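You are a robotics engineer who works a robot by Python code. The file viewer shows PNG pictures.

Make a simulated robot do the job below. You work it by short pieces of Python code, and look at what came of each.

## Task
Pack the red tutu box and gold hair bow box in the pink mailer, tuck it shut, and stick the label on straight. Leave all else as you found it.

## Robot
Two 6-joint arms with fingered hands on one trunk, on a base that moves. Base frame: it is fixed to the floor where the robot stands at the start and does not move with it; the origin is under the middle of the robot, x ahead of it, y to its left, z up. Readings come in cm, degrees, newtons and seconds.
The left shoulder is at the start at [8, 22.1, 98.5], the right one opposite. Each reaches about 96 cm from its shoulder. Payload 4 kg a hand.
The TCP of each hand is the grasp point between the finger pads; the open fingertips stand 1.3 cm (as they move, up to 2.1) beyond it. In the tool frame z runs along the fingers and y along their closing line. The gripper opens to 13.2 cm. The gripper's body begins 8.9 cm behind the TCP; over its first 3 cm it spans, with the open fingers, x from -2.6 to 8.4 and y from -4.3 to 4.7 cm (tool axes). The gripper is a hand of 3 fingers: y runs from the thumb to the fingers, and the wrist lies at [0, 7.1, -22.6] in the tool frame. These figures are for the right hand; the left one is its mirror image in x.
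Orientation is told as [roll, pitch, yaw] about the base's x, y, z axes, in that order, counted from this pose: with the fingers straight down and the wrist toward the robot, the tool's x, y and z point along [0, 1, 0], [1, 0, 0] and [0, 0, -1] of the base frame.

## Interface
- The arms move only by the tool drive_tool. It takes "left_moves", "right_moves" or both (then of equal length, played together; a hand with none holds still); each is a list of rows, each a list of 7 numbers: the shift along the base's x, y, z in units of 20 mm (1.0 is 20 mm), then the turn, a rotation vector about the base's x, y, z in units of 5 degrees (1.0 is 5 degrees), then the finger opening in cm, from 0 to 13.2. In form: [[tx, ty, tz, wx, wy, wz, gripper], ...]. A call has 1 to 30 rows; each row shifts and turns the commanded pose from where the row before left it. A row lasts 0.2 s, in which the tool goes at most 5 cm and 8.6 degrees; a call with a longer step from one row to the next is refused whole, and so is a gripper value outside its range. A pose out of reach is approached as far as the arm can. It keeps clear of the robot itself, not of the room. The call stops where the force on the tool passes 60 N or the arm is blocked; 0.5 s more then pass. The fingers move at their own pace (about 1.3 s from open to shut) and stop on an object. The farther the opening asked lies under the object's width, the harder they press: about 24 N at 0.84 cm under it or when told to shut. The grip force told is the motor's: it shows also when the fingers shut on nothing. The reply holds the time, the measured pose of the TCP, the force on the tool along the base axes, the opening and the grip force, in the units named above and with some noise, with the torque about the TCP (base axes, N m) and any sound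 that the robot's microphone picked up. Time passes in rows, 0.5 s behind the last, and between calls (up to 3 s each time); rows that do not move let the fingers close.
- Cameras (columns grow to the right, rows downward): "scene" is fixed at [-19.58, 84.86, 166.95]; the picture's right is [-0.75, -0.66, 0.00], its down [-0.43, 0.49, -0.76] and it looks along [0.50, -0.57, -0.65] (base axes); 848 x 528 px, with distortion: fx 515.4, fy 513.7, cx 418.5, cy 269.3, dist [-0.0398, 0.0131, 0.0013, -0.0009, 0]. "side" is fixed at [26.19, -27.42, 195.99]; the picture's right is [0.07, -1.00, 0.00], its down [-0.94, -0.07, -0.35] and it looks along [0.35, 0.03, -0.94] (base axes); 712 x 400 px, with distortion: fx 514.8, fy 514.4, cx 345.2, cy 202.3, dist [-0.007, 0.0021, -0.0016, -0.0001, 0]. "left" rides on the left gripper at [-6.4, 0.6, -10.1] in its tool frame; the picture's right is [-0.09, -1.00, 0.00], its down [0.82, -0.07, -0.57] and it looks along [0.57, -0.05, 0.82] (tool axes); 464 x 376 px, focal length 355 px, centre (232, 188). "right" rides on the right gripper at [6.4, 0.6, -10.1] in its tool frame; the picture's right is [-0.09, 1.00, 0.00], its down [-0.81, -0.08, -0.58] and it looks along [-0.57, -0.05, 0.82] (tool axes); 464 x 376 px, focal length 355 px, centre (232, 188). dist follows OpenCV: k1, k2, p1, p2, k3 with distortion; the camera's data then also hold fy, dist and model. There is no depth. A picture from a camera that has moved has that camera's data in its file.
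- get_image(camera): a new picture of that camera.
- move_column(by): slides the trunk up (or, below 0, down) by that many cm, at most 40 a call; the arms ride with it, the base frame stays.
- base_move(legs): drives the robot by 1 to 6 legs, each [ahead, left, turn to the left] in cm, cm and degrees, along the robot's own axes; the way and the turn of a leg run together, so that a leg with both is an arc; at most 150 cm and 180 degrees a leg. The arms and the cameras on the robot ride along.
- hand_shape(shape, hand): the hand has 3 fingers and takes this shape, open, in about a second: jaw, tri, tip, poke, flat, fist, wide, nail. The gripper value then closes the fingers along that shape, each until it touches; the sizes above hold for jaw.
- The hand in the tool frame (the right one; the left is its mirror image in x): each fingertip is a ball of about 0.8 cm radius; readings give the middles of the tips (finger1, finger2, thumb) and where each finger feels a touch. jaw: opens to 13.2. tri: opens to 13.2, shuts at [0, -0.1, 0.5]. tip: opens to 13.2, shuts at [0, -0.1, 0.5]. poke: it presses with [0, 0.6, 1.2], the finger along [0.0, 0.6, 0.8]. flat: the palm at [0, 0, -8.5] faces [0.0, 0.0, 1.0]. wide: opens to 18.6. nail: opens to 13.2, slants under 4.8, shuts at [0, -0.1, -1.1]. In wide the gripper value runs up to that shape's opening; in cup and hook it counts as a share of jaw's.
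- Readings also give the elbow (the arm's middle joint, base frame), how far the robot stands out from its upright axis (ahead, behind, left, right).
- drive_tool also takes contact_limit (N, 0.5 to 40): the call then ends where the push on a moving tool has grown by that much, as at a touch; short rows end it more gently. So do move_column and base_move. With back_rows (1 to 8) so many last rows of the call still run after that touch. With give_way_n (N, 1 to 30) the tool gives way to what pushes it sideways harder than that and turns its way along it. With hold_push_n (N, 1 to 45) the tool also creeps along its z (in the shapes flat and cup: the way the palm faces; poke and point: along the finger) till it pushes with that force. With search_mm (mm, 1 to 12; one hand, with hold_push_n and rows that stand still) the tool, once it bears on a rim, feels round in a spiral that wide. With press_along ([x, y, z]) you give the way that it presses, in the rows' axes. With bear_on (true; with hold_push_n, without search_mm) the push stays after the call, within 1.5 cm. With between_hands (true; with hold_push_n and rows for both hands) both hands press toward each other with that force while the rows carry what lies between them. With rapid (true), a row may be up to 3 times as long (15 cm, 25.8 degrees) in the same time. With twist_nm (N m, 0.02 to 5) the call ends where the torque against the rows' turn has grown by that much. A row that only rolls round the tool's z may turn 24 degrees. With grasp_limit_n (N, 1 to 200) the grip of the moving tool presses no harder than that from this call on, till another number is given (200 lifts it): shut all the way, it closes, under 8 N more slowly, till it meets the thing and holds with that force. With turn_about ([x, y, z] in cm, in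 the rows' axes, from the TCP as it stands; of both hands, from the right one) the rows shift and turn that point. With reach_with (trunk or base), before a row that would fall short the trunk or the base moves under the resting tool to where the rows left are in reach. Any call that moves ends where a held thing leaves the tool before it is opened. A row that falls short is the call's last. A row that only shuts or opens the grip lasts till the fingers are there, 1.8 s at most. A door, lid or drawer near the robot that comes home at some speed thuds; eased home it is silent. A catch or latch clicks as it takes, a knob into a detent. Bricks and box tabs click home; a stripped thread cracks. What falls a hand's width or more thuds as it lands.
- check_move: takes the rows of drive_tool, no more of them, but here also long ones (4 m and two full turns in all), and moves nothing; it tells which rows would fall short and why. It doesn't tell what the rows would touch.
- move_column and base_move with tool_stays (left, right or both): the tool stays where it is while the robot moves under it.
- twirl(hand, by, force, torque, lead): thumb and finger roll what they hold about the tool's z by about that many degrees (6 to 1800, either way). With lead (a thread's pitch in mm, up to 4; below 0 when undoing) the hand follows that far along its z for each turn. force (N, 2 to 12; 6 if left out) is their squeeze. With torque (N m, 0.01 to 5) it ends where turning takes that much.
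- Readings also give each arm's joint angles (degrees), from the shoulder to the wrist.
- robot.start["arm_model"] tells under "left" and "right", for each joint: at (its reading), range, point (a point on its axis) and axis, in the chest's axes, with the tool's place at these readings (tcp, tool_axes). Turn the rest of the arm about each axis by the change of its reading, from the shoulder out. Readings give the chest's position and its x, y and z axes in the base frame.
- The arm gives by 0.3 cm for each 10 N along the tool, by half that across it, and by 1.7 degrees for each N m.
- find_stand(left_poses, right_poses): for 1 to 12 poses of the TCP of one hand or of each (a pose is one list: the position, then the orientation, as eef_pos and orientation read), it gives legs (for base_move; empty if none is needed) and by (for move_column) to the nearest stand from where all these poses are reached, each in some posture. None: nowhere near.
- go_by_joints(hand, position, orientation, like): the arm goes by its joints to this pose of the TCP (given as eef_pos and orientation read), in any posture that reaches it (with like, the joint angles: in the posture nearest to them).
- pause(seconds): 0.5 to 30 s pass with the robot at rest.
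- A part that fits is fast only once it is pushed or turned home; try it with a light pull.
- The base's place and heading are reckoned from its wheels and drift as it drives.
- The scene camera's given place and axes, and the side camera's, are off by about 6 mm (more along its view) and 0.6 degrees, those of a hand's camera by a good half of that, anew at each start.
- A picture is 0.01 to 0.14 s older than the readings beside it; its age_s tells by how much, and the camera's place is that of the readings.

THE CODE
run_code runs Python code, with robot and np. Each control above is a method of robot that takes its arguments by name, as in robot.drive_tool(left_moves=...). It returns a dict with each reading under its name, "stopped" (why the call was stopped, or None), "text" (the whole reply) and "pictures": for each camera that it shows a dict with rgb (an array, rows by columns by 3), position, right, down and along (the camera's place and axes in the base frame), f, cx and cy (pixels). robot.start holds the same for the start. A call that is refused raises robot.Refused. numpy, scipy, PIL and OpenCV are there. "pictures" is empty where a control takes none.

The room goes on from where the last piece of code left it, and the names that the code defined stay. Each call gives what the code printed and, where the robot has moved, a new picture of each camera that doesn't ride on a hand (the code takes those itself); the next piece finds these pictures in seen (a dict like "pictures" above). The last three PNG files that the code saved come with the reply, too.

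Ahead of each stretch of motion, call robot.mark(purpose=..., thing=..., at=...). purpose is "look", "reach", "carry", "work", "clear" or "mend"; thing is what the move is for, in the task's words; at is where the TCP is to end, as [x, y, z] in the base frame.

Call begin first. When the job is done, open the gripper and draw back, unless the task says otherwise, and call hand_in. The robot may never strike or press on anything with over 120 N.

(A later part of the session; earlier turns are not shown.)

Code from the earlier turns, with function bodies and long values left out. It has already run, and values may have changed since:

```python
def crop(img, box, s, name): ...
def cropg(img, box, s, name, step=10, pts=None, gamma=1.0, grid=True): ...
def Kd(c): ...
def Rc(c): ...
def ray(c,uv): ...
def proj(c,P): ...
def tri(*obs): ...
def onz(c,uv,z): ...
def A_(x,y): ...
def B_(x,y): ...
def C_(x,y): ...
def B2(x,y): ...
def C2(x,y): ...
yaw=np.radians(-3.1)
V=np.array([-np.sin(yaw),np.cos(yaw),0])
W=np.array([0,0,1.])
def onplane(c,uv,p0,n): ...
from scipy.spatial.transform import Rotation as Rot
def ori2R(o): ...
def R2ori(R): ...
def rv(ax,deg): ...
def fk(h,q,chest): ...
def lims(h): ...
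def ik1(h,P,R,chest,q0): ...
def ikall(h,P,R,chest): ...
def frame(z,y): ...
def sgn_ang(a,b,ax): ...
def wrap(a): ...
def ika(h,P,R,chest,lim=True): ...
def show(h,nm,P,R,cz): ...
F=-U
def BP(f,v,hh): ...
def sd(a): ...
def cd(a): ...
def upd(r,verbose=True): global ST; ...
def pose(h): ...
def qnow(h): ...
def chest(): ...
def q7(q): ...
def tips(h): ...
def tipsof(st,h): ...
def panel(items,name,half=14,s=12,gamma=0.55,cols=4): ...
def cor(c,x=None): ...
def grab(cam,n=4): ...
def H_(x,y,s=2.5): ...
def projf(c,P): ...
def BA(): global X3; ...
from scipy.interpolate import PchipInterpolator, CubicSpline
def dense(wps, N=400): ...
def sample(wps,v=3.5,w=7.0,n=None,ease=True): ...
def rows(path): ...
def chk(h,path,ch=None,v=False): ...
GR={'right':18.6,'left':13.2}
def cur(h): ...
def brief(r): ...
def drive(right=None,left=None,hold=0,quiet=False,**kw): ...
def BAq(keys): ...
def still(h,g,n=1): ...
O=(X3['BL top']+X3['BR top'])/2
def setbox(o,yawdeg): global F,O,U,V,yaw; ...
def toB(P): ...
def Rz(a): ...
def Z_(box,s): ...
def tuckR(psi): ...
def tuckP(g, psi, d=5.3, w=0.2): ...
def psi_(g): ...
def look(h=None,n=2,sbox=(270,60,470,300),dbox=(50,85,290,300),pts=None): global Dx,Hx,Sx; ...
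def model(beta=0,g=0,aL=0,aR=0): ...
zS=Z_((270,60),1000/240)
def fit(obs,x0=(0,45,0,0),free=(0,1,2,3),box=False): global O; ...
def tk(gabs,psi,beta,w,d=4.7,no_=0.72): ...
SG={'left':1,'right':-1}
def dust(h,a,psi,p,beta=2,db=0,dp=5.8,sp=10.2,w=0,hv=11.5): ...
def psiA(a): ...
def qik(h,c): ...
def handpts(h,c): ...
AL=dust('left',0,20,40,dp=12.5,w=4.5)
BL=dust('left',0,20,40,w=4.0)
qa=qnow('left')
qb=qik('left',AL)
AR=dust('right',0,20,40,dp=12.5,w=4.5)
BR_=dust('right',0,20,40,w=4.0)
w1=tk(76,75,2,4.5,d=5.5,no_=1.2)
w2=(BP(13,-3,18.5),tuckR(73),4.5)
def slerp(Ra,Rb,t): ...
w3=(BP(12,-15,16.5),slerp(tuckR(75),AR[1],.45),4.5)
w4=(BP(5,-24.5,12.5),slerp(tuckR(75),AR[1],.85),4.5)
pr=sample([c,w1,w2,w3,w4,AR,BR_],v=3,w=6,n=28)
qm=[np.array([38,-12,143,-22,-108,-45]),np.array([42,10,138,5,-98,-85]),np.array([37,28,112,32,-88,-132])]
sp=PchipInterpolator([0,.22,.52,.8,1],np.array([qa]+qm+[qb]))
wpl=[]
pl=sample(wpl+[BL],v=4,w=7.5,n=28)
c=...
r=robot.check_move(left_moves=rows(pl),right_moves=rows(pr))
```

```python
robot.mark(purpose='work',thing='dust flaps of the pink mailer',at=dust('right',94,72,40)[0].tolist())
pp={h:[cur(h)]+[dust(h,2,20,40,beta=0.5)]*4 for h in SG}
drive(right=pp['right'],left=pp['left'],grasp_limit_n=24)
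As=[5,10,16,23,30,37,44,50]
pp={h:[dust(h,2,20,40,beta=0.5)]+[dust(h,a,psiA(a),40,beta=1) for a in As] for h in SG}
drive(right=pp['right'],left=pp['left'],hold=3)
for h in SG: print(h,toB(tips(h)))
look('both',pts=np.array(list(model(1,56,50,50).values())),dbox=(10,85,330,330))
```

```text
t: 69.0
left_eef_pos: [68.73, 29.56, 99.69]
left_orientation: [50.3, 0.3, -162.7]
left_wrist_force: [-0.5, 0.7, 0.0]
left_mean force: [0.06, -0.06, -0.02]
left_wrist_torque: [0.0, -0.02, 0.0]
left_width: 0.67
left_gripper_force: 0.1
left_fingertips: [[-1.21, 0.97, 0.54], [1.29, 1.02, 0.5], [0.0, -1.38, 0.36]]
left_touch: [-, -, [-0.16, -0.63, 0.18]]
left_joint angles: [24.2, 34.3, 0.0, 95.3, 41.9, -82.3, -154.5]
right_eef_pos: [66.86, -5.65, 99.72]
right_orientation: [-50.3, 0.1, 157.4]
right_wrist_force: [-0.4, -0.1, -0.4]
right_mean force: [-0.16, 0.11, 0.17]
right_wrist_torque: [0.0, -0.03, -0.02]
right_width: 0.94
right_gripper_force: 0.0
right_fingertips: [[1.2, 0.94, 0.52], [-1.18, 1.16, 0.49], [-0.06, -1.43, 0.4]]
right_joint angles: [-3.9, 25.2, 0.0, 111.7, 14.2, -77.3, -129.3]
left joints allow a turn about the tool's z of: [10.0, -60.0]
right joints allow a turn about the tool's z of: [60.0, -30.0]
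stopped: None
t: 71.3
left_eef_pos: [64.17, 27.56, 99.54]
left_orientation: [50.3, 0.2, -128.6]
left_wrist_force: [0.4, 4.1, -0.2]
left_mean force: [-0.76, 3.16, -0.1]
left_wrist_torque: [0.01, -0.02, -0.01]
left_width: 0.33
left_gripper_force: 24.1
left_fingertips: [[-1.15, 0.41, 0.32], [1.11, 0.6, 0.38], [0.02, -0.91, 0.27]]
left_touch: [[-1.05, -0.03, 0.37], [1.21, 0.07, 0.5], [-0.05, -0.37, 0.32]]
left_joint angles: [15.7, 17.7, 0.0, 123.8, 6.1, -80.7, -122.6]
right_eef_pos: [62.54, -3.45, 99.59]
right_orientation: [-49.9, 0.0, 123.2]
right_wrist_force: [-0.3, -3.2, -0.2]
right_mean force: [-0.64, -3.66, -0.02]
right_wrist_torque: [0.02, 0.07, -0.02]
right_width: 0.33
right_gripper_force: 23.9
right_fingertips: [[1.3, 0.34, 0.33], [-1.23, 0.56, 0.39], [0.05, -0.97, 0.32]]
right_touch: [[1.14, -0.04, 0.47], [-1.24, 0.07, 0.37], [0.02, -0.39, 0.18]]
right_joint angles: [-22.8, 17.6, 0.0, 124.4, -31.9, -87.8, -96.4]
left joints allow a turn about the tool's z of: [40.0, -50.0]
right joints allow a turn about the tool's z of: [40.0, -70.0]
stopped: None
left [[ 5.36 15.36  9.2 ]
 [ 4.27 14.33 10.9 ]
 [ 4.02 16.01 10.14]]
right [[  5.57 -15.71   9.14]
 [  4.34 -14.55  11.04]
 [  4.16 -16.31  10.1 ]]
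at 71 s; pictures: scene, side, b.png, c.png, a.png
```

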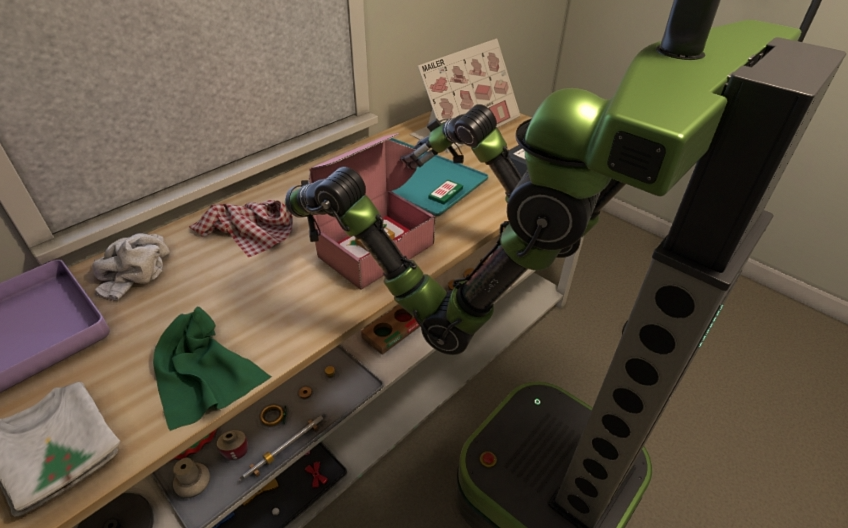

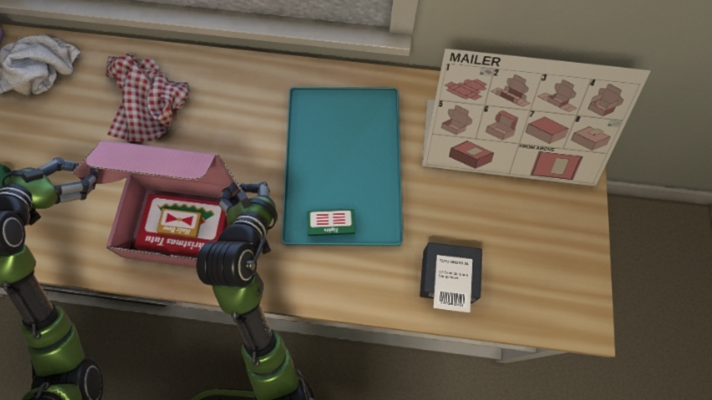

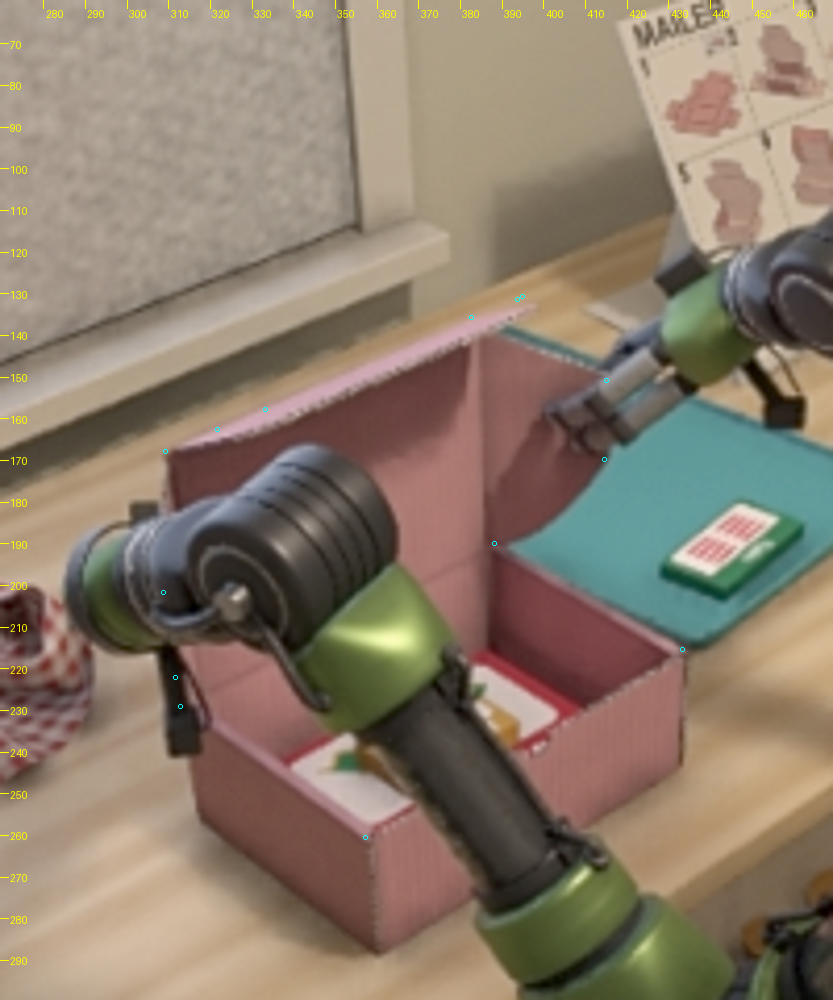

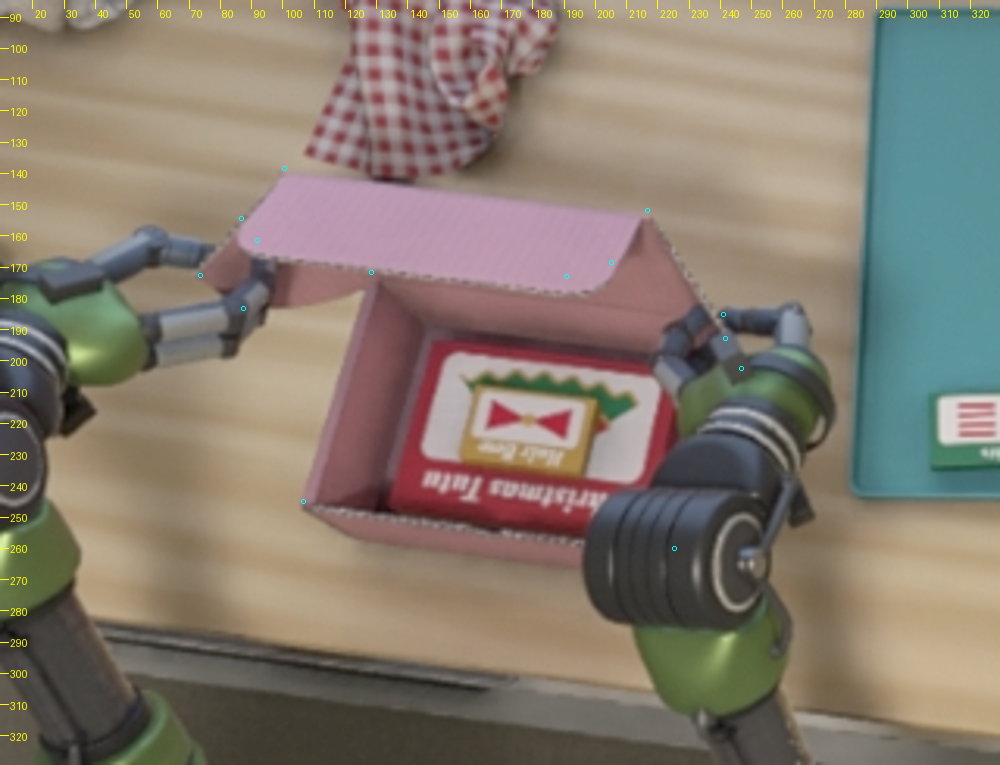

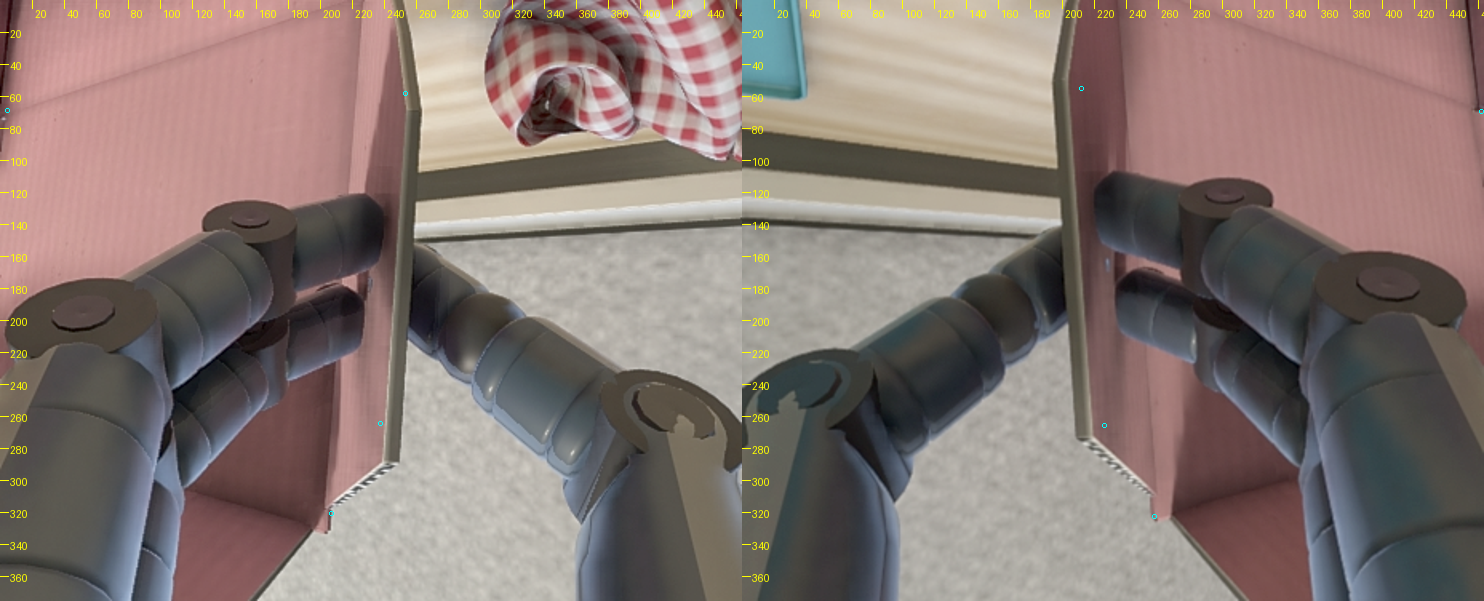

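```python
zD2=Z_((10,85),1000/320)
x=fit([(Dx,'rimFL',zD2(302,507)),(Dx,'lidL',zD2(283,175)),(Dx,'lidR',zD2(646,215)),(Dx,'dustAL',zD2(197,275)),(Sx,'rimFL',zS(370,839)),(Sx,'rimFR',zS(687,652)),(Sx,'rimBR',zS(490,546)),(Sx,'lidL',zS(168,453)),(Dx,'tuckR',zD2(575,293))],x0=(1,56,47,47),free=(0,1,2),box=True)
print(O,np.degrees(yaw))
for h in SG: print(h,toB(tips(h)),toB(pose(h)[0]),toB(dust(h,48,psiA(50),40,beta=1)[0]))
As=[54,60,67,74,81,87,92,95]
pp={h:[cur(h)]+[dust(h,a,psiA(a),40,beta=1.5,hv=np.interp(a,[50,95],[11.45,11.25]),sp=10.15) for a in As] for h in SG}
drive(right=pp['right'],left=pp['left'],hold=3,grasp_limit_n=16)
for h in SG: print(h,toB(tips(h)))
look('both',pts=np.array(list(model(1.5,60,93,93).values())),dbox=(10,85,330,330))
```

```text
beta,g,aL,aR,dx,dy,dyaw [ 1.1  63.67 46.62 47.   -0.21 -0.    0.46] res [ 0.9 -0.2 -0.  -0.6  0.3 -0.7 -0.4  0.3  0.4 -0.2 -0.4 -0.6  1.4 -0.4  0.3  0.1 -1.8  0.4]
[67.96 11.95 89.24] -2.2438295637071204
left [[ 5.03 15.41  9.2 ]
 [ 3.95 14.37 10.9 ]
 [ 3.68 16.05 10.14]] [ 4.4  15.45 10.3 ] [ 4.67 15.58 10.41]
right [[  5.48 -15.66   9.14]
 [  4.25 -14.51  11.04]
 [  4.08 -16.27  10.1 ]] [  4.81 -15.6   10.35] [  4.67 -15.58  10.41]
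t: 73.6
left_eef_pos: [62.0, 23.23, 99.58]
left_orientation: [50.0, -0.4, -110.1]
left_wrist_force: [0.0, 6.0, -0.4]
left_mean force: [0.06, 5.29, 0.14]
left_wrist_torque: [-0.13, 0.02, 0.24]
left_width: 0.3
left_gripper_force: 16.4
left_fingertips: [[-1.19, 0.78, 0.46], [1.21, 0.3, 0.37], [-0.05, -0.98, 0.19]]
left_touch: [[-1.35, 0.24, 0.43], [1.04, -0.29, 0.09], [0.22, -0.53, 0.5]]
left_joint angles: [0.8, 13.1, 0.0, 131.5, -22.9, -87.2, -102.9]
right_eef_pos: [61.38, 1.45, 99.67]
right_orientation: [-50.6, -0.3, 105.3]
right_wrist_force: [-0.5, -4.8, 0.4]
right_mean force: [0.44, -5.0, 0.33]
right_wrist_torque: [0.11, 0.0, -0.19]
right_width: 0.35
right_gripper_force: 16.2
right_fingertips: [[1.23, 0.67, 0.51], [-1.23, 0.41, 0.26], [0.04, -0.96, 0.26]]
right_touch: [[1.3, 0.27, 0.36], [-1.06, -0.22, 0.15], [-0.09, -0.51, 0.43]]
right_joint angles: [-36.7, 21.8, 0.0, 117.0, -55.3, -99.0, -79.1]
left joints allow a turn about the tool's z of: [60.0, -40.0]
right joints allow a turn about the tool's z of: [20.0, -90.0]
stopped: None
left [[ 7.03 10.42  9.13]
 [ 5.48 10.43 11.03]
 [ 5.99 11.94 10.17]]
right [[  6.73 -10.22   9.15]
 [  5.35 -10.07  11.21]
 [  5.71 -11.61  10.22]]
at 74 s; pictures: scene, side, b.png, c.png, a.png
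```

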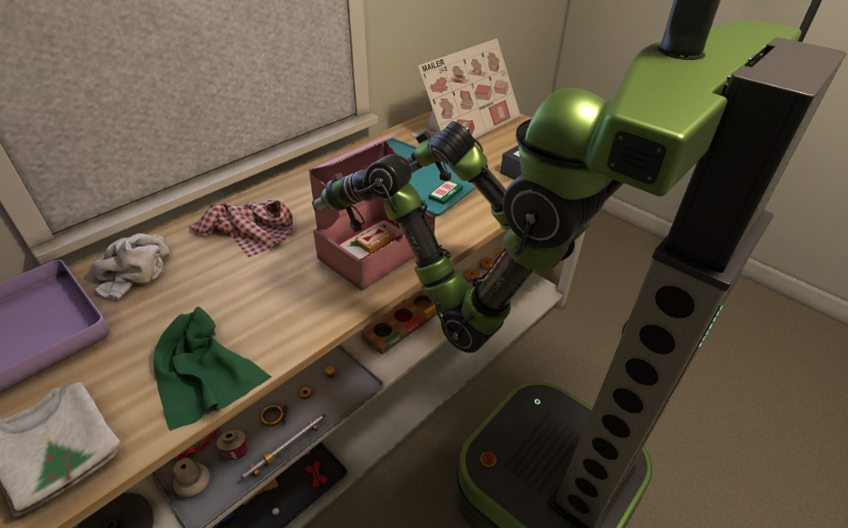

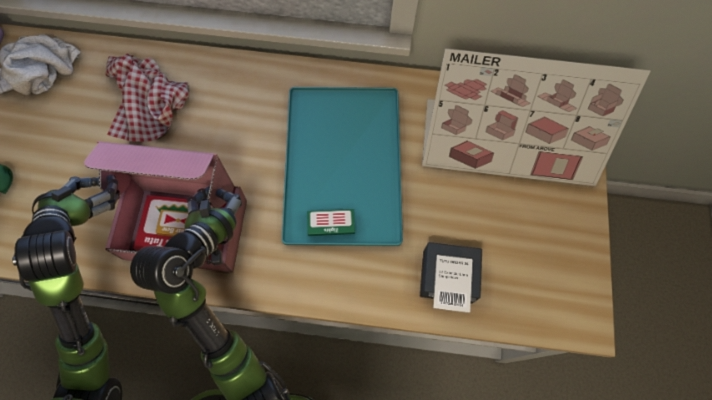

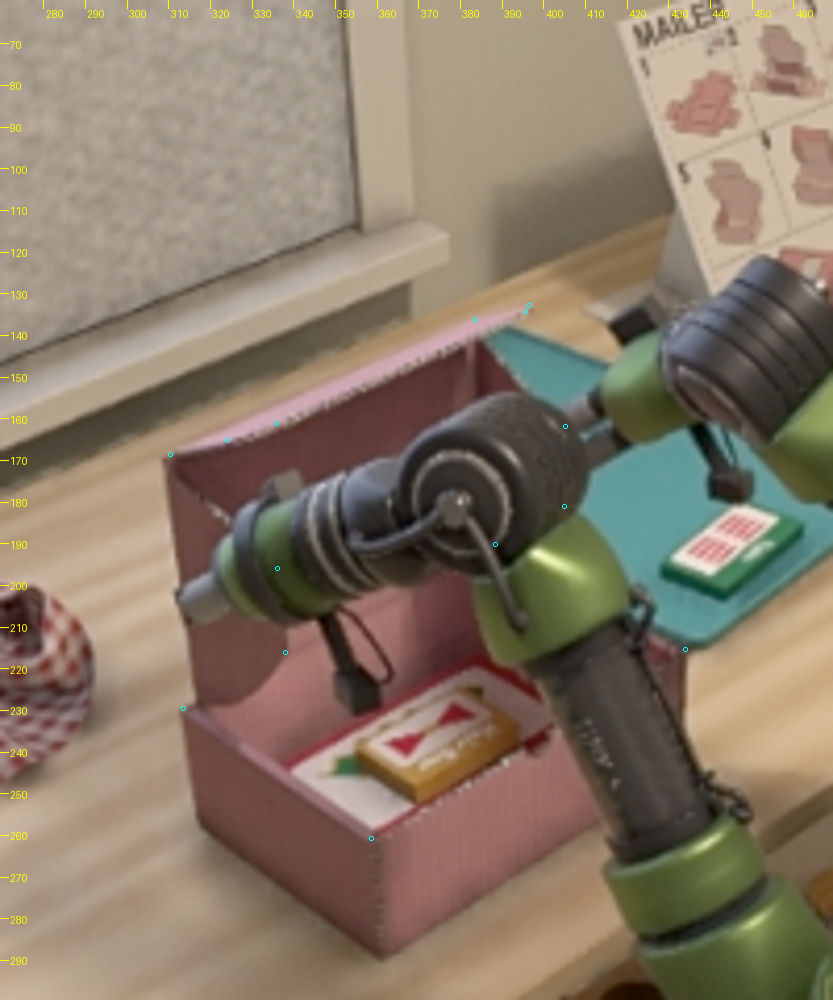

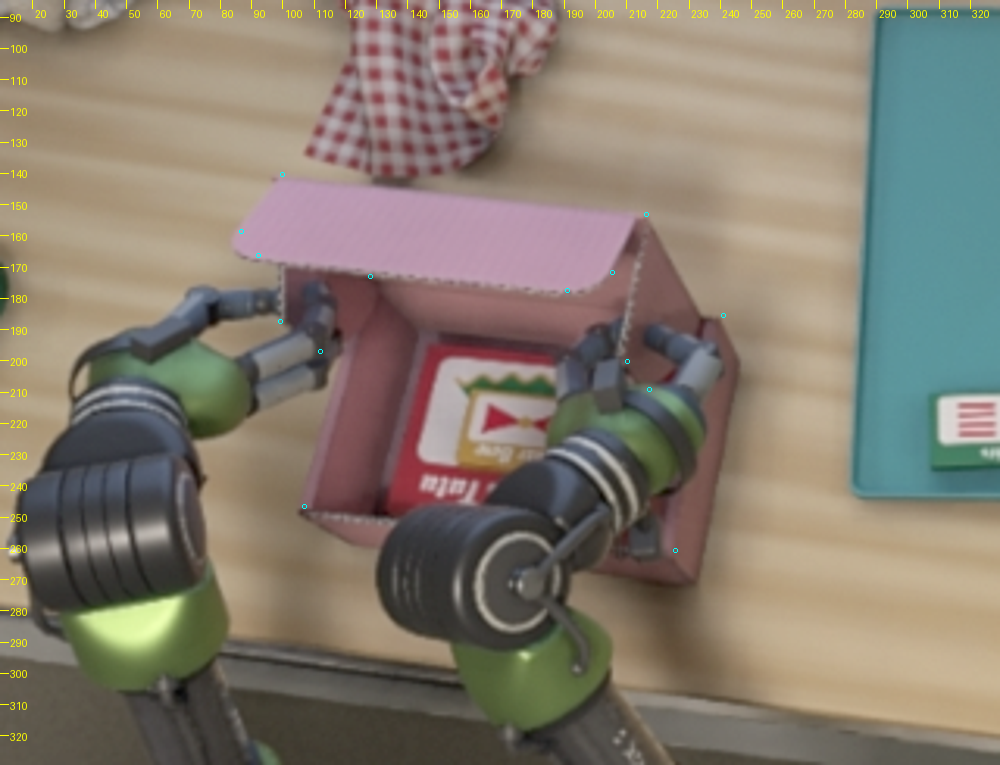

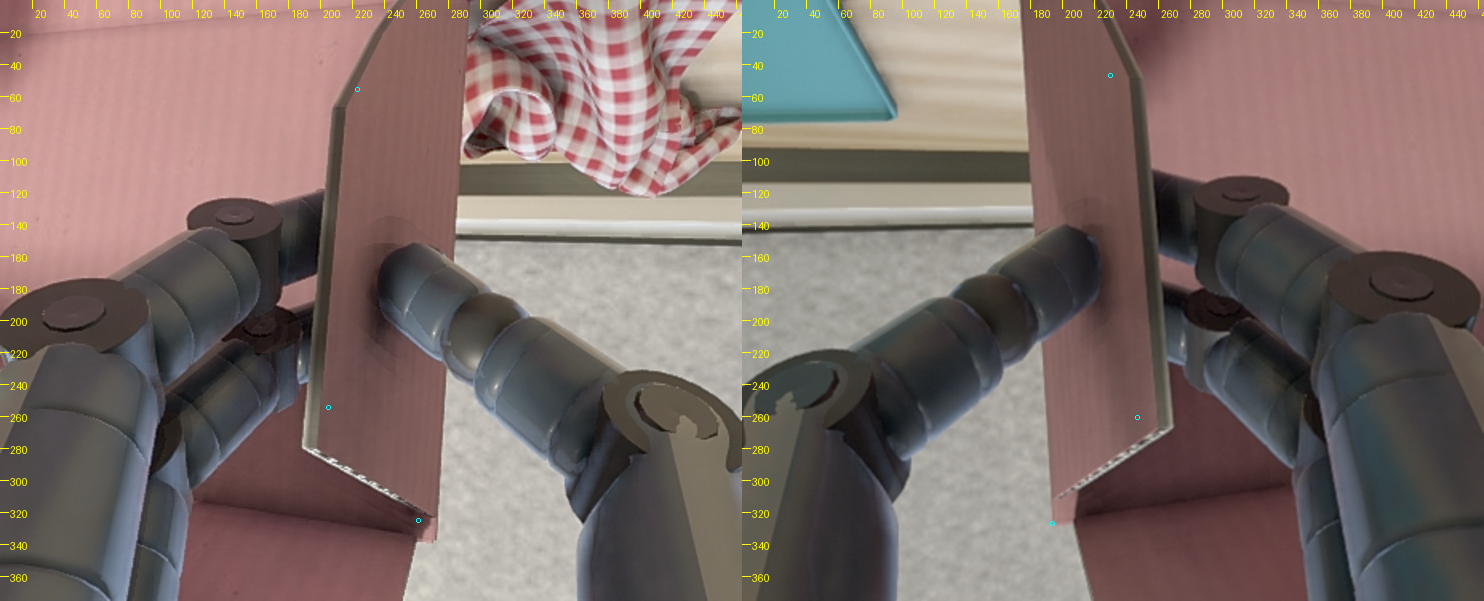

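```python
x=fit([(Dx,'rimFL',zD2(298,512)),(Dx,'lidL',zD2(277,178)),(Dx,'lidR',zD2(643,216)),(Dx,'dustAL',zD2(282,322)),(Dx,'rimBR',zD2(720,318)),(Sx,'rimFL',zS(376,843)),(Sx,'rimBL',zS(183,710)),(Sx,'lidL',zS(165,457)),(Hx['right'],'dustAR',H_(1165-742,428,1.6)),(Hx['right'],'dustBR',H_(1136-742,80,1.6))],x0=(1,64,93,93),free=(0,2,3),box=True)
print(O,np.degrees(yaw))
b0=x[0]
def swing(h,c,db,kr,dv=0):
    o=O-0.1*F;pm=c[0]+c[1]@np.array([0,-.2,.35]);pm2=o+rv(V,-db)@(pm-o)+dv*V;R_=rv(V,-db*kr)@c[1]
    return (pm2-R_@np.array([0,-.2,.35]),R_,0)
C={h:cur(h) for h in SG}
for h in SG: print(h,toB(C[h][0]+C[h][1]@np.array([0,-.2,.35])))
dbs=[2,6,11,17,23,29,35,40,43,44]
pp={h:[C[h]]+[swing(h,C[h],d,30/44) for d in dbs] for h in SG}
for h in SG: chk(h,pp[h]);print(toB(handpts(h,pp[h][-1])).round(1))
r=robot.check_move(left_moves=rows(pp['left']),right_moves=rows(pp['right']));print(r['text'])
```

```text
beta,g,aL,aR,dx,dy,dyaw [ 0.46 64.   95.97 94.04 -0.37  0.29  0.19] res [ 0.6 -0.1  0.2 -0.7 -0.3 -0.4 -0.   0.4 -0.4  0.6 -0.6  0.1  0.2  0.8  0.7 -0.1 -0.2 -0.5  0.2 -0. ]
[67.59 12.24 89.24] -2.0561588280815952
left [ 5.66 10.89 10.11]
right [  5.5  -11.11  10.2 ]
left rows 10 qmin [   1.  -19.  129.  -45.  -87. -103.] qmax [  2.  13. 136. -23. -31. -63.] margin [105.  47.  11. 119.  28.  69.] maxstep 8.4
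[[10.9 11.4  3.3]
 [11.   9.7  4.3]
 [11.4 10.1  1.9]
 [14.1 15.2  4.6]
 [15.9  8.   4.7]
 [16.3  8.4  2.3]
 [22.3 14.2 -2.6]
 [22.4 13.6  5.5]
 [34.8  9.5  6.6]]
right rows 10 qmin [-47.  -2. 114. -82. -99. -79.] qmax [-36.  22. 120. -55. -77. -36.] margin [60. 64. 27. 82. 16. 93.] maxstep 6.9
[[ 10.8 -11.7   3.5]
 [ 11.3 -10.3   2.1]
 [ 11.   -9.9   4.4]
 [ 14.1 -15.4   4.7]
 [ 16.2  -8.6   2.5]
 [ 15.8  -8.1   4.8]
 [ 22.2 -14.3  -2.6]
 [ 22.4 -13.7   5.6]
 [ 34.8  -9.5   6.6]]
every row is in reach
left fingertips at the last pose, as now bent (base frame): [[56.7, 22.5, 91.2], [57.0, 22.5, 93.7], [57.2, 24.0, 92.7]]
right fingertips at the last pose, as now bent (base frame): [[55.9, 2.4, 91.3], [56.1, 2.5, 93.7], [56.2, 0.9, 92.8]]
at 74 s; pictures: scene, side
```

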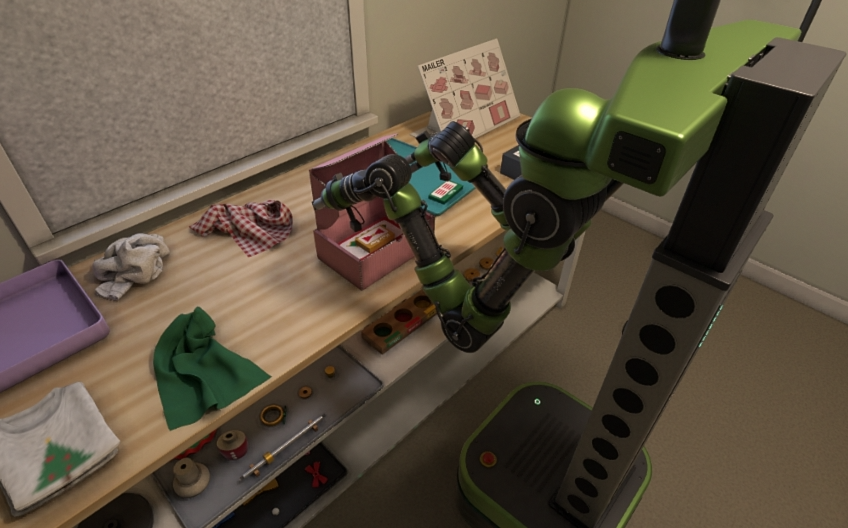

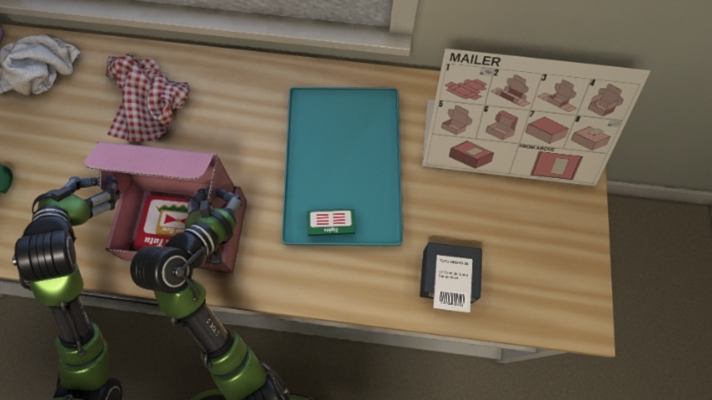

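```python
robot.mark(purpose='work',thing='lid of the pink mailer',at=pp['right'][-1][0].tolist())
drive(right=pp['right'],left=pp['left'],hold=3)
for h in SG: print(h,toB(tips(h)))
look('both',pts=np.array(list(model(44.5,64,95,94).values())),dbox=(10,85,330,330))
```

```text
t: 76.4
left_eef_pos: [56.54, 23.27, 92.96]
left_orientation: [79.6, 8.7, -107.5]
left_wrist_force: [-1.5, 6.1, 2.4]
left_mean force: [-0.24, 6.97, 2.2]
left_wrist_torque: [-0.24, -0.18, 0.17]
left_width: 0.31
left_gripper_force: 16.1
left_fingertips: [[-1.11, 0.8, 0.57], [1.17, 0.28, 0.45], [-0.05, -0.98, 0.19]]
left_touch: [[-1.32, 0.37, 0.36], [0.9, -0.33, 0.18], [0.22, -0.49, 0.46]]
left_joint angles: [1.3, -18.6, 0.0, 129.0, -46.6, -31.4, -60.4]
right_eef_pos: [55.55, 1.61, 93.11]
right_orientation: [-79.9, 8.7, 103.0]
right_wrist_force: [0.2, -5.4, 3.4]
right_mean force: [-0.85, -5.81, 3.58]
right_wrist_torque: [0.26, -0.22, -0.1]
right_width: 0.35
right_gripper_force: 16.5
right_fingertips: [[1.23, 0.67, 0.51], [-1.2, 0.35, 0.33], [-0.02, -1.0, 0.18]]
right_touch: [[1.33, 0.26, 0.38], [-0.98, -0.26, 0.26], [-0.12, -0.38, 0.36]]
right_joint angles: [-47.0, -2.1, 0.0, 113.9, -82.4, -76.9, -35.9]
left joints allow a turn about the tool's z of: [20.0, -310.0]
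right joints allow a turn about the tool's z of: [230.0, -100.0]
stopped: None
left [[11.25  9.95  2.41]
 [10.92 10.03  4.73]
 [11.   11.53  3.78]]
right [[ 11.49 -10.53   2.48]
 [ 11.27 -10.41   4.92]
 [ 11.22 -11.96   4.01]]
at 76 s; pictures: scene, side, b.png, c.png, a.png
```

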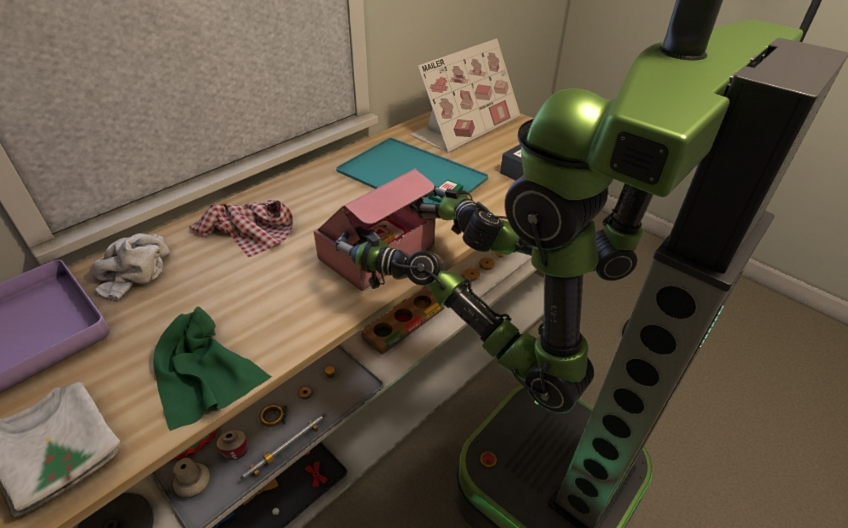

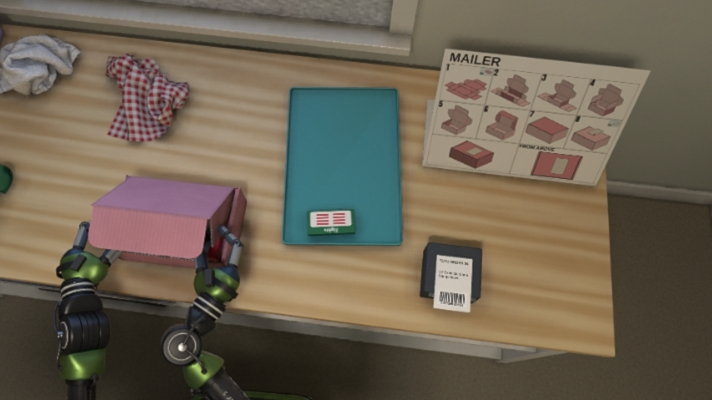

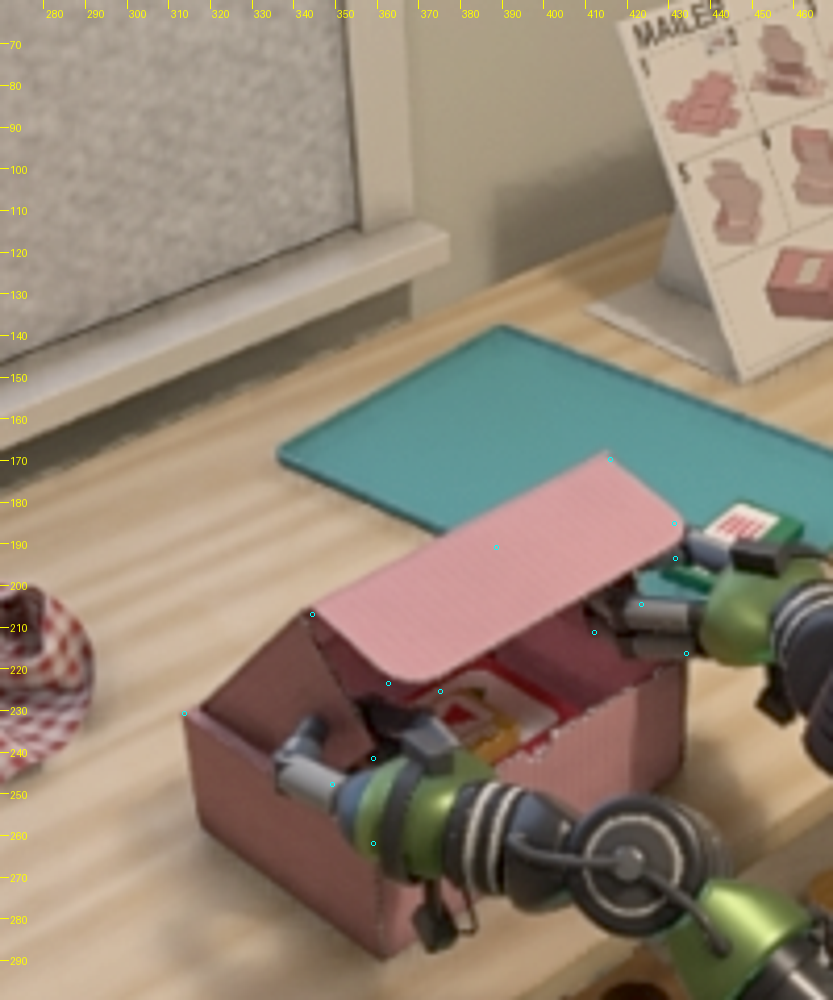

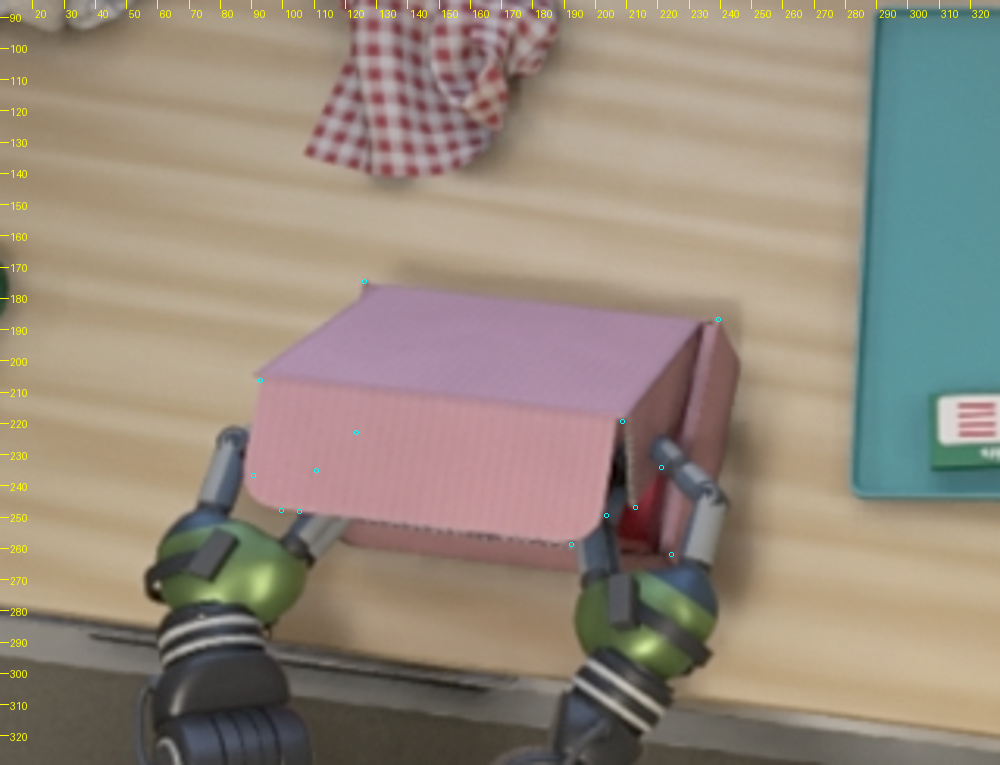

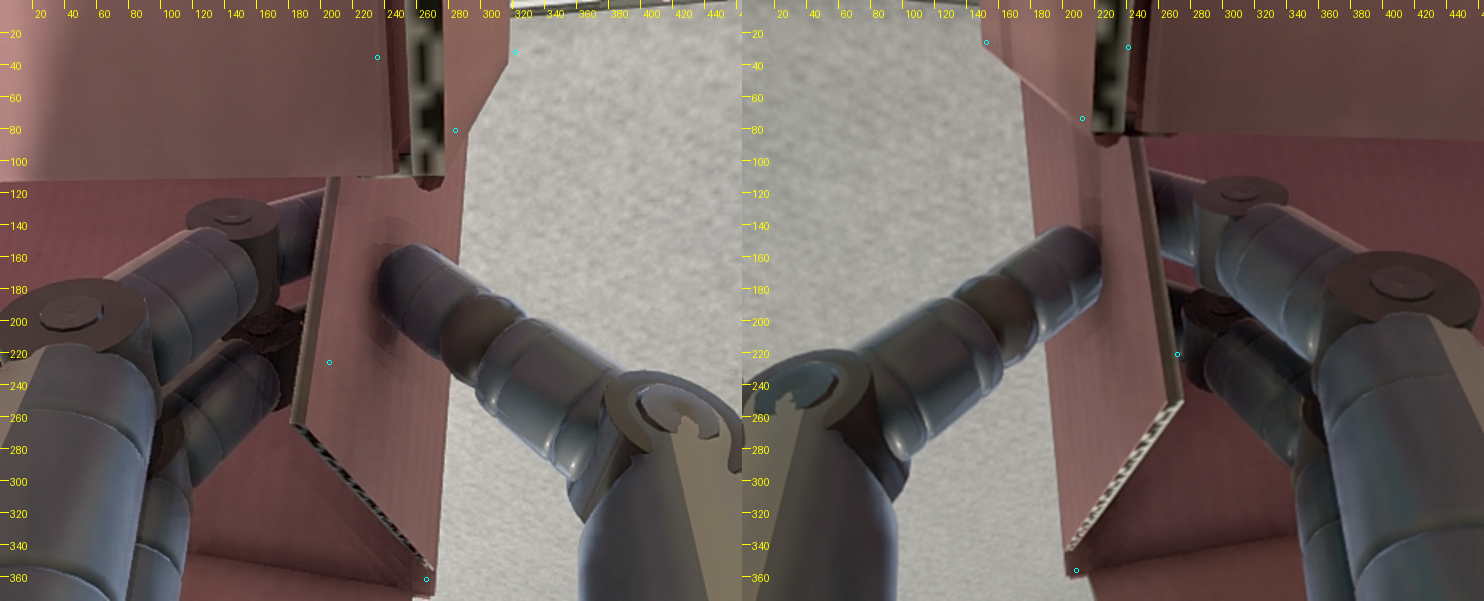

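```python
x=fit([(Dx,'lidL',zD2(255,376)),(Dx,'lidR',zD2(623,417)),(Dx,'rimBR',zD2(719,321)),(Dx,'rimBL',zD2(362,285)),(Sx,'rimBL',zS(183,712)),(Sx,'lidL',zS(307,609)),(Sx,'lidR',zS(608,452)),(Dx,'tuckR',zD2(566,542)),(Sx,'tuckL',zS(435,681))],x0=(44,63,93,93),free=(0,1),box=True)
print(O,np.degrees(yaw))
def P2(f,hh,v): return BP(f,v,hh)
def clamp(phi,g,v=-1.0,st=14.0,df=4.0,ot=0.98,of=0.95):
    S_=np.array([cd(phi),sd(phi)]);No=np.array([-sd(phi),cd(phi)]);o=np.array([-0.1,0])
    th=o+st*S_+ot*No;cr=o+17.05*S_;e=phi-g
    fi=cr+df*np.array([cd(e),sd(e)])+of*np.array([-sd(e),cd(e)])
    return two(th,fi,v)
def two(th,fi,v):
    d=fi-th;L=np.linalg.norm(d);a=np.degrees(np.arctan2(-d[1],d[0]))-np.degrees(0.12/L)
    R_=tuckR(a);w=L-1.65
    return (P2(th[0],th[1],v)-R_@np.array([0,-(w/2+0.88),0.38]),R_,w)
ph0=90-x[0];g0=x[1]
c=cur('right');Pc,Rc_,_=c
zc=Rc_[:,2]
E=clamp(ph0,g0,ot=1.2,of=1.6)
wpr=[(Pc,Rc_,3),(Pc-zc*5+0.3*W,Rc_,3),(Pc-zc*10.5+0.8*W,Rc_,3.2),(BP(23.5,-16,11),slerp(Rc_,E[1],.22),4),(BP(19.5,-12,16.5),slerp(Rc_,E[1],.55),5),(BP(14,-4,17),slerp(Rc_,E[1],.9),E[2]),(E[0]+2*W,E[1],E[2]),E]
pr=[c,(Pc,Rc_,1.2),(Pc,Rc_,2.4)]+sample(wpr,v=2.6,w=7,n=27)
chk('right',pr)
for c_ in pr[2::2]:
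    hp=toB(handpts('right',c_));print(hp[0].round(1),hp[1].round(1),hp[2].round(1),'kn',hp[4].round(1),hp[5].round(1),'cam',hp[6].round(0),'wr',hp[8].round(0))
print({k:toB(v).round(1) for k,v in model(x[0],g0,90,90).items() if k.endswith('R')})
cl=cur('left');pm=cl[0]+cl[1]@np.array([0,-.2,.35]);print(toB(pm))
def leftadj(t):
    R_=Rz(13*t)@cl[1];return (pm+V*0.75*t-R_@np.array([0,-.2,.35]),R_,0)
pl=[leftadj(t) for t in np.r_[0,.25,.5,.75,1,np.ones(len(pr)-5)]]
print(toB(handpts('left',pl[-1])).round(1));chk('left',pl)
print(np.linalg.norm(np.array(rows(pr))[:,3:6],axis=1).max()*5,len(pr))
r=robot.check_move(left_moves=rows(pl),right_moves=rows(pr));print(r['text'])
for ph,g in ((ph0,g0),(44,85),(40,110),(22,110)):
    c_=clamp(ph,g);print(ph,g,c_[2],qik('right',c_).round(),toB(handpts('right',c_))[[0,1,4,8]].round(1).tolist())
```

```text
beta,g,aL,aR,dx,dy,dyaw [42.84 62.76 93.   93.   -0.17  0.08 -0.13] res [ 0.7 -0.2 -0.9 -0.1 -0.6  0.4  0.5 -0.6  0.4  0.7  0.3 -0.1 -0.2  0.6  0.1 -0.5  0.6  0. ]
[67.41 12.32 89.24] -2.1844243765464233
right rows 30 qmin [ -60.  -15.   86.  -87. -121. -152.] qmax [-34.  53. 152. -16. -77. -36.] margin [47. 51. -5. 77. -6. 20.] maxstep 11.2
[ 10.5 -13.    4.1] [11.6 -9.4  2.3] [11.3 -8.9  4.6] kn [16.2 -8.7  2.8] [15.9 -8.3  5.1] cam [ 22. -14.  -2.] wr [ 35. -10.   7.]
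[ 11.2 -13.4   4.3] [12.4 -9.2  2.4] [12.1 -8.8  4.8] kn [16.9 -8.9  3. ] [16.6 -8.5  5.3] cam [ 23. -15.  -2.] wr [ 36. -10.   7.]
[ 14.8 -14.3   5.2] [ 16.1 -10.1   3.3] [15.7 -9.7  5.6] kn [20.5 -9.8  3.8] [20.2 -9.3  6.2] cam [ 27. -15.  -1.] wr [ 39. -11.   8.]
[ 18.9 -15.3   6.2] [ 20.2 -11.    4.3] [ 19.9 -10.5   6.6] kn [ 24.7 -10.7   4.8] [ 24.4 -10.2   7.1] cam [ 31. -16.  -0.] wr [ 43. -12.   9.]
[ 21.5 -17.    8.4] [ 23.2 -12.5   6.4] [ 22.8 -11.9   8.7] kn [ 27.7 -12.5   7.2] [ 27.2 -11.9   9.5] cam [ 34. -19.   3.] wr [ 46. -14.  12.]
[ 21.8 -17.9  10.3] [ 24.5 -13.7   8. ] [ 23.9 -12.8  10.2] kn [ 28.7 -14.1   9.4] [ 28.1 -13.2  11.6] cam [ 34. -22.   7.] wr [ 46. -18.  17.]
[ 21.4 -17.9  12.3] [ 25.1 -14.1   9.9] [ 24.3 -12.9  11.9] kn [ 29.  -14.8  11.9] [ 28.3 -13.6  13.9] cam [ 34. -23.  11.] wr [ 44. -20.  22.]
[ 19.9 -16.7  14.5] [ 24.5 -13.4  12.2] [ 23.7 -11.9  13.9] kn [ 28.1 -14.3  14.7] [ 27.3 -12.9  16.5] cam [ 32. -24.  15.] wr [ 41. -20.  27.]
[ 17.9 -14.8  16.2] [ 23.4 -12.1  14.2] [ 22.6 -10.4  15.6] kn [ 26.5 -13.2  17.2] [ 25.7 -11.5  18.7] cam [ 29. -23.  19.] wr [ 37. -19.  32.]
[ 15.9 -12.8  16.7] [ 22.2 -10.8  15.1] [21.4 -8.8 16.3] kn [ 24.8 -11.8  18.7] [24.  -9.8 19.8] cam [ 25. -21.  21.] wr [ 32. -17.  35.]
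[ 14.1 -10.3  16.6] [21.  -9.1 15.7] [20.4 -6.9 16.6] kn [ 22.9 -10.   19.7] [22.3 -7.8 20.5] cam [ 22. -19.  23.] wr [ 28. -14.  38.]
[12.2 -7.4 16.4] [19.6 -7.  16.4] [19.1 -4.7 16.9] kn [20.9 -7.7 20.6] [20.4 -5.5 21.1] cam [ 18. -16.  25.] wr [ 23. -10.  39.]
[10.4 -4.2 16. ] [17.8 -4.7 17. ] [17.6 -2.4 17.2] kn [18.5 -5.1 21.4] [18.2 -2.7 21.6] cam [ 14. -13.  26.] wr [18. -6. 40.]
[ 8.7 -1.1 13.5] [15.9 -2.3 15.4] [15.8  0.1 15.4] kn [16.  -2.3 19.8] [16.   0.1 19.8] cam [10. -9. 25.] wr [13. -1. 38.]
[ 8.6 -1.  11.1] [15.8 -2.2 13. ] [15.8  0.2 13. ] kn [15.9 -2.2 17.5] [15.9  0.2 17.5] cam [10. -9. 22.] wr [13. -1. 36.]
{'rimFR': array([ 17.2, -12.9,   0. ]), 'rimBR': array([ -0. , -12.9,   0. ]), 'lidR': array([ 11.5, -11.5,  12.5]), 'tuckR': array([19.1, -9.2, 10.4]), 'tuckSR': array([ 17.2, -11.2,  10.9]), 'dustAR': array([ 15.1, -11.5,   4.1]), 'dustBR': array([ 11.2, -11.5,  -0.1])}
[10.9  10.64  3.68]
[[10.8 12.   3.8]
 [10.6 10.2  4.7]
 [11.  10.6  2.3]
 [14.8 14.9  5. ]
 [14.9  7.4  5. ]
 [15.3  7.8  2.7]
 [22.5 12.  -2.4]
 [22.6 11.3  5.8]
 [33.7  4.5  6.7]]
left rows 30 qmin [ -9. -18. 127. -68. -50. -60.] qmax [  1. -16. 129. -47. -32. -43.] margin [ 98.  48.  18.  96.  65. 112.] maxstep 7.3
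5.873116772908399 31
right hand would fall short: row 13, 14, 15, 16, 17 (row 13: joint 3 at its end (1 is at the shoulder); short by 0.5 cm and 3.0 degrees; another posture of the arm reaches the last pose; with reach_with the robot looks for a place from which the rows are in reach)
left fingertips at the last pose, as now bent (base frame): [[57.0, 23.2, 91.2], [57.3, 23.3, 93.7], [57.1, 24.8, 92.7]]
right fingertips at the last pose, as now bent (base frame): [[54.5, 10.8, 100.9], [55.0, 13.2, 101.0], [56.3, 12.0, 100.8]]
47.15748226396245 62.75729009830763 5.393078574126799 [ -37.   49.   88.  -18. -114. -152.] [[8.8, -1.0, 10.9], [15.6, -2.2, 12.3], [16.0, -2.2, 16.8], [14.1, -1.0, 35.6]]
44 85 4.885505400390064 [ -41.   40.  101.  -29. -104. -153.] [[9.4, -1.0, 10.4], [15.8, -2.2, 9.9], [17.4, -2.2, 14.2], [21.0, -1.0, 32.7]]
40 110 4.0306389512221195 [ -47.   29.  110.  -42.  -89. -150.] [[10.1, -1.0, 9.7], [15.3, -2.2, 7.5], [18.1, -2.2, 11.0], [27.8, -1.0, 27.3]]
22 110 4.0306389512221195 [ -54.   14.  113.  -60.  -71. -135.] [[12.6, -1.0, 6.1], [16.8, -2.2, 2.4], [20.6, -2.2, 4.9], [34.9, -1.0, 17.4]]
at 76 s; pictures: scene, side
```

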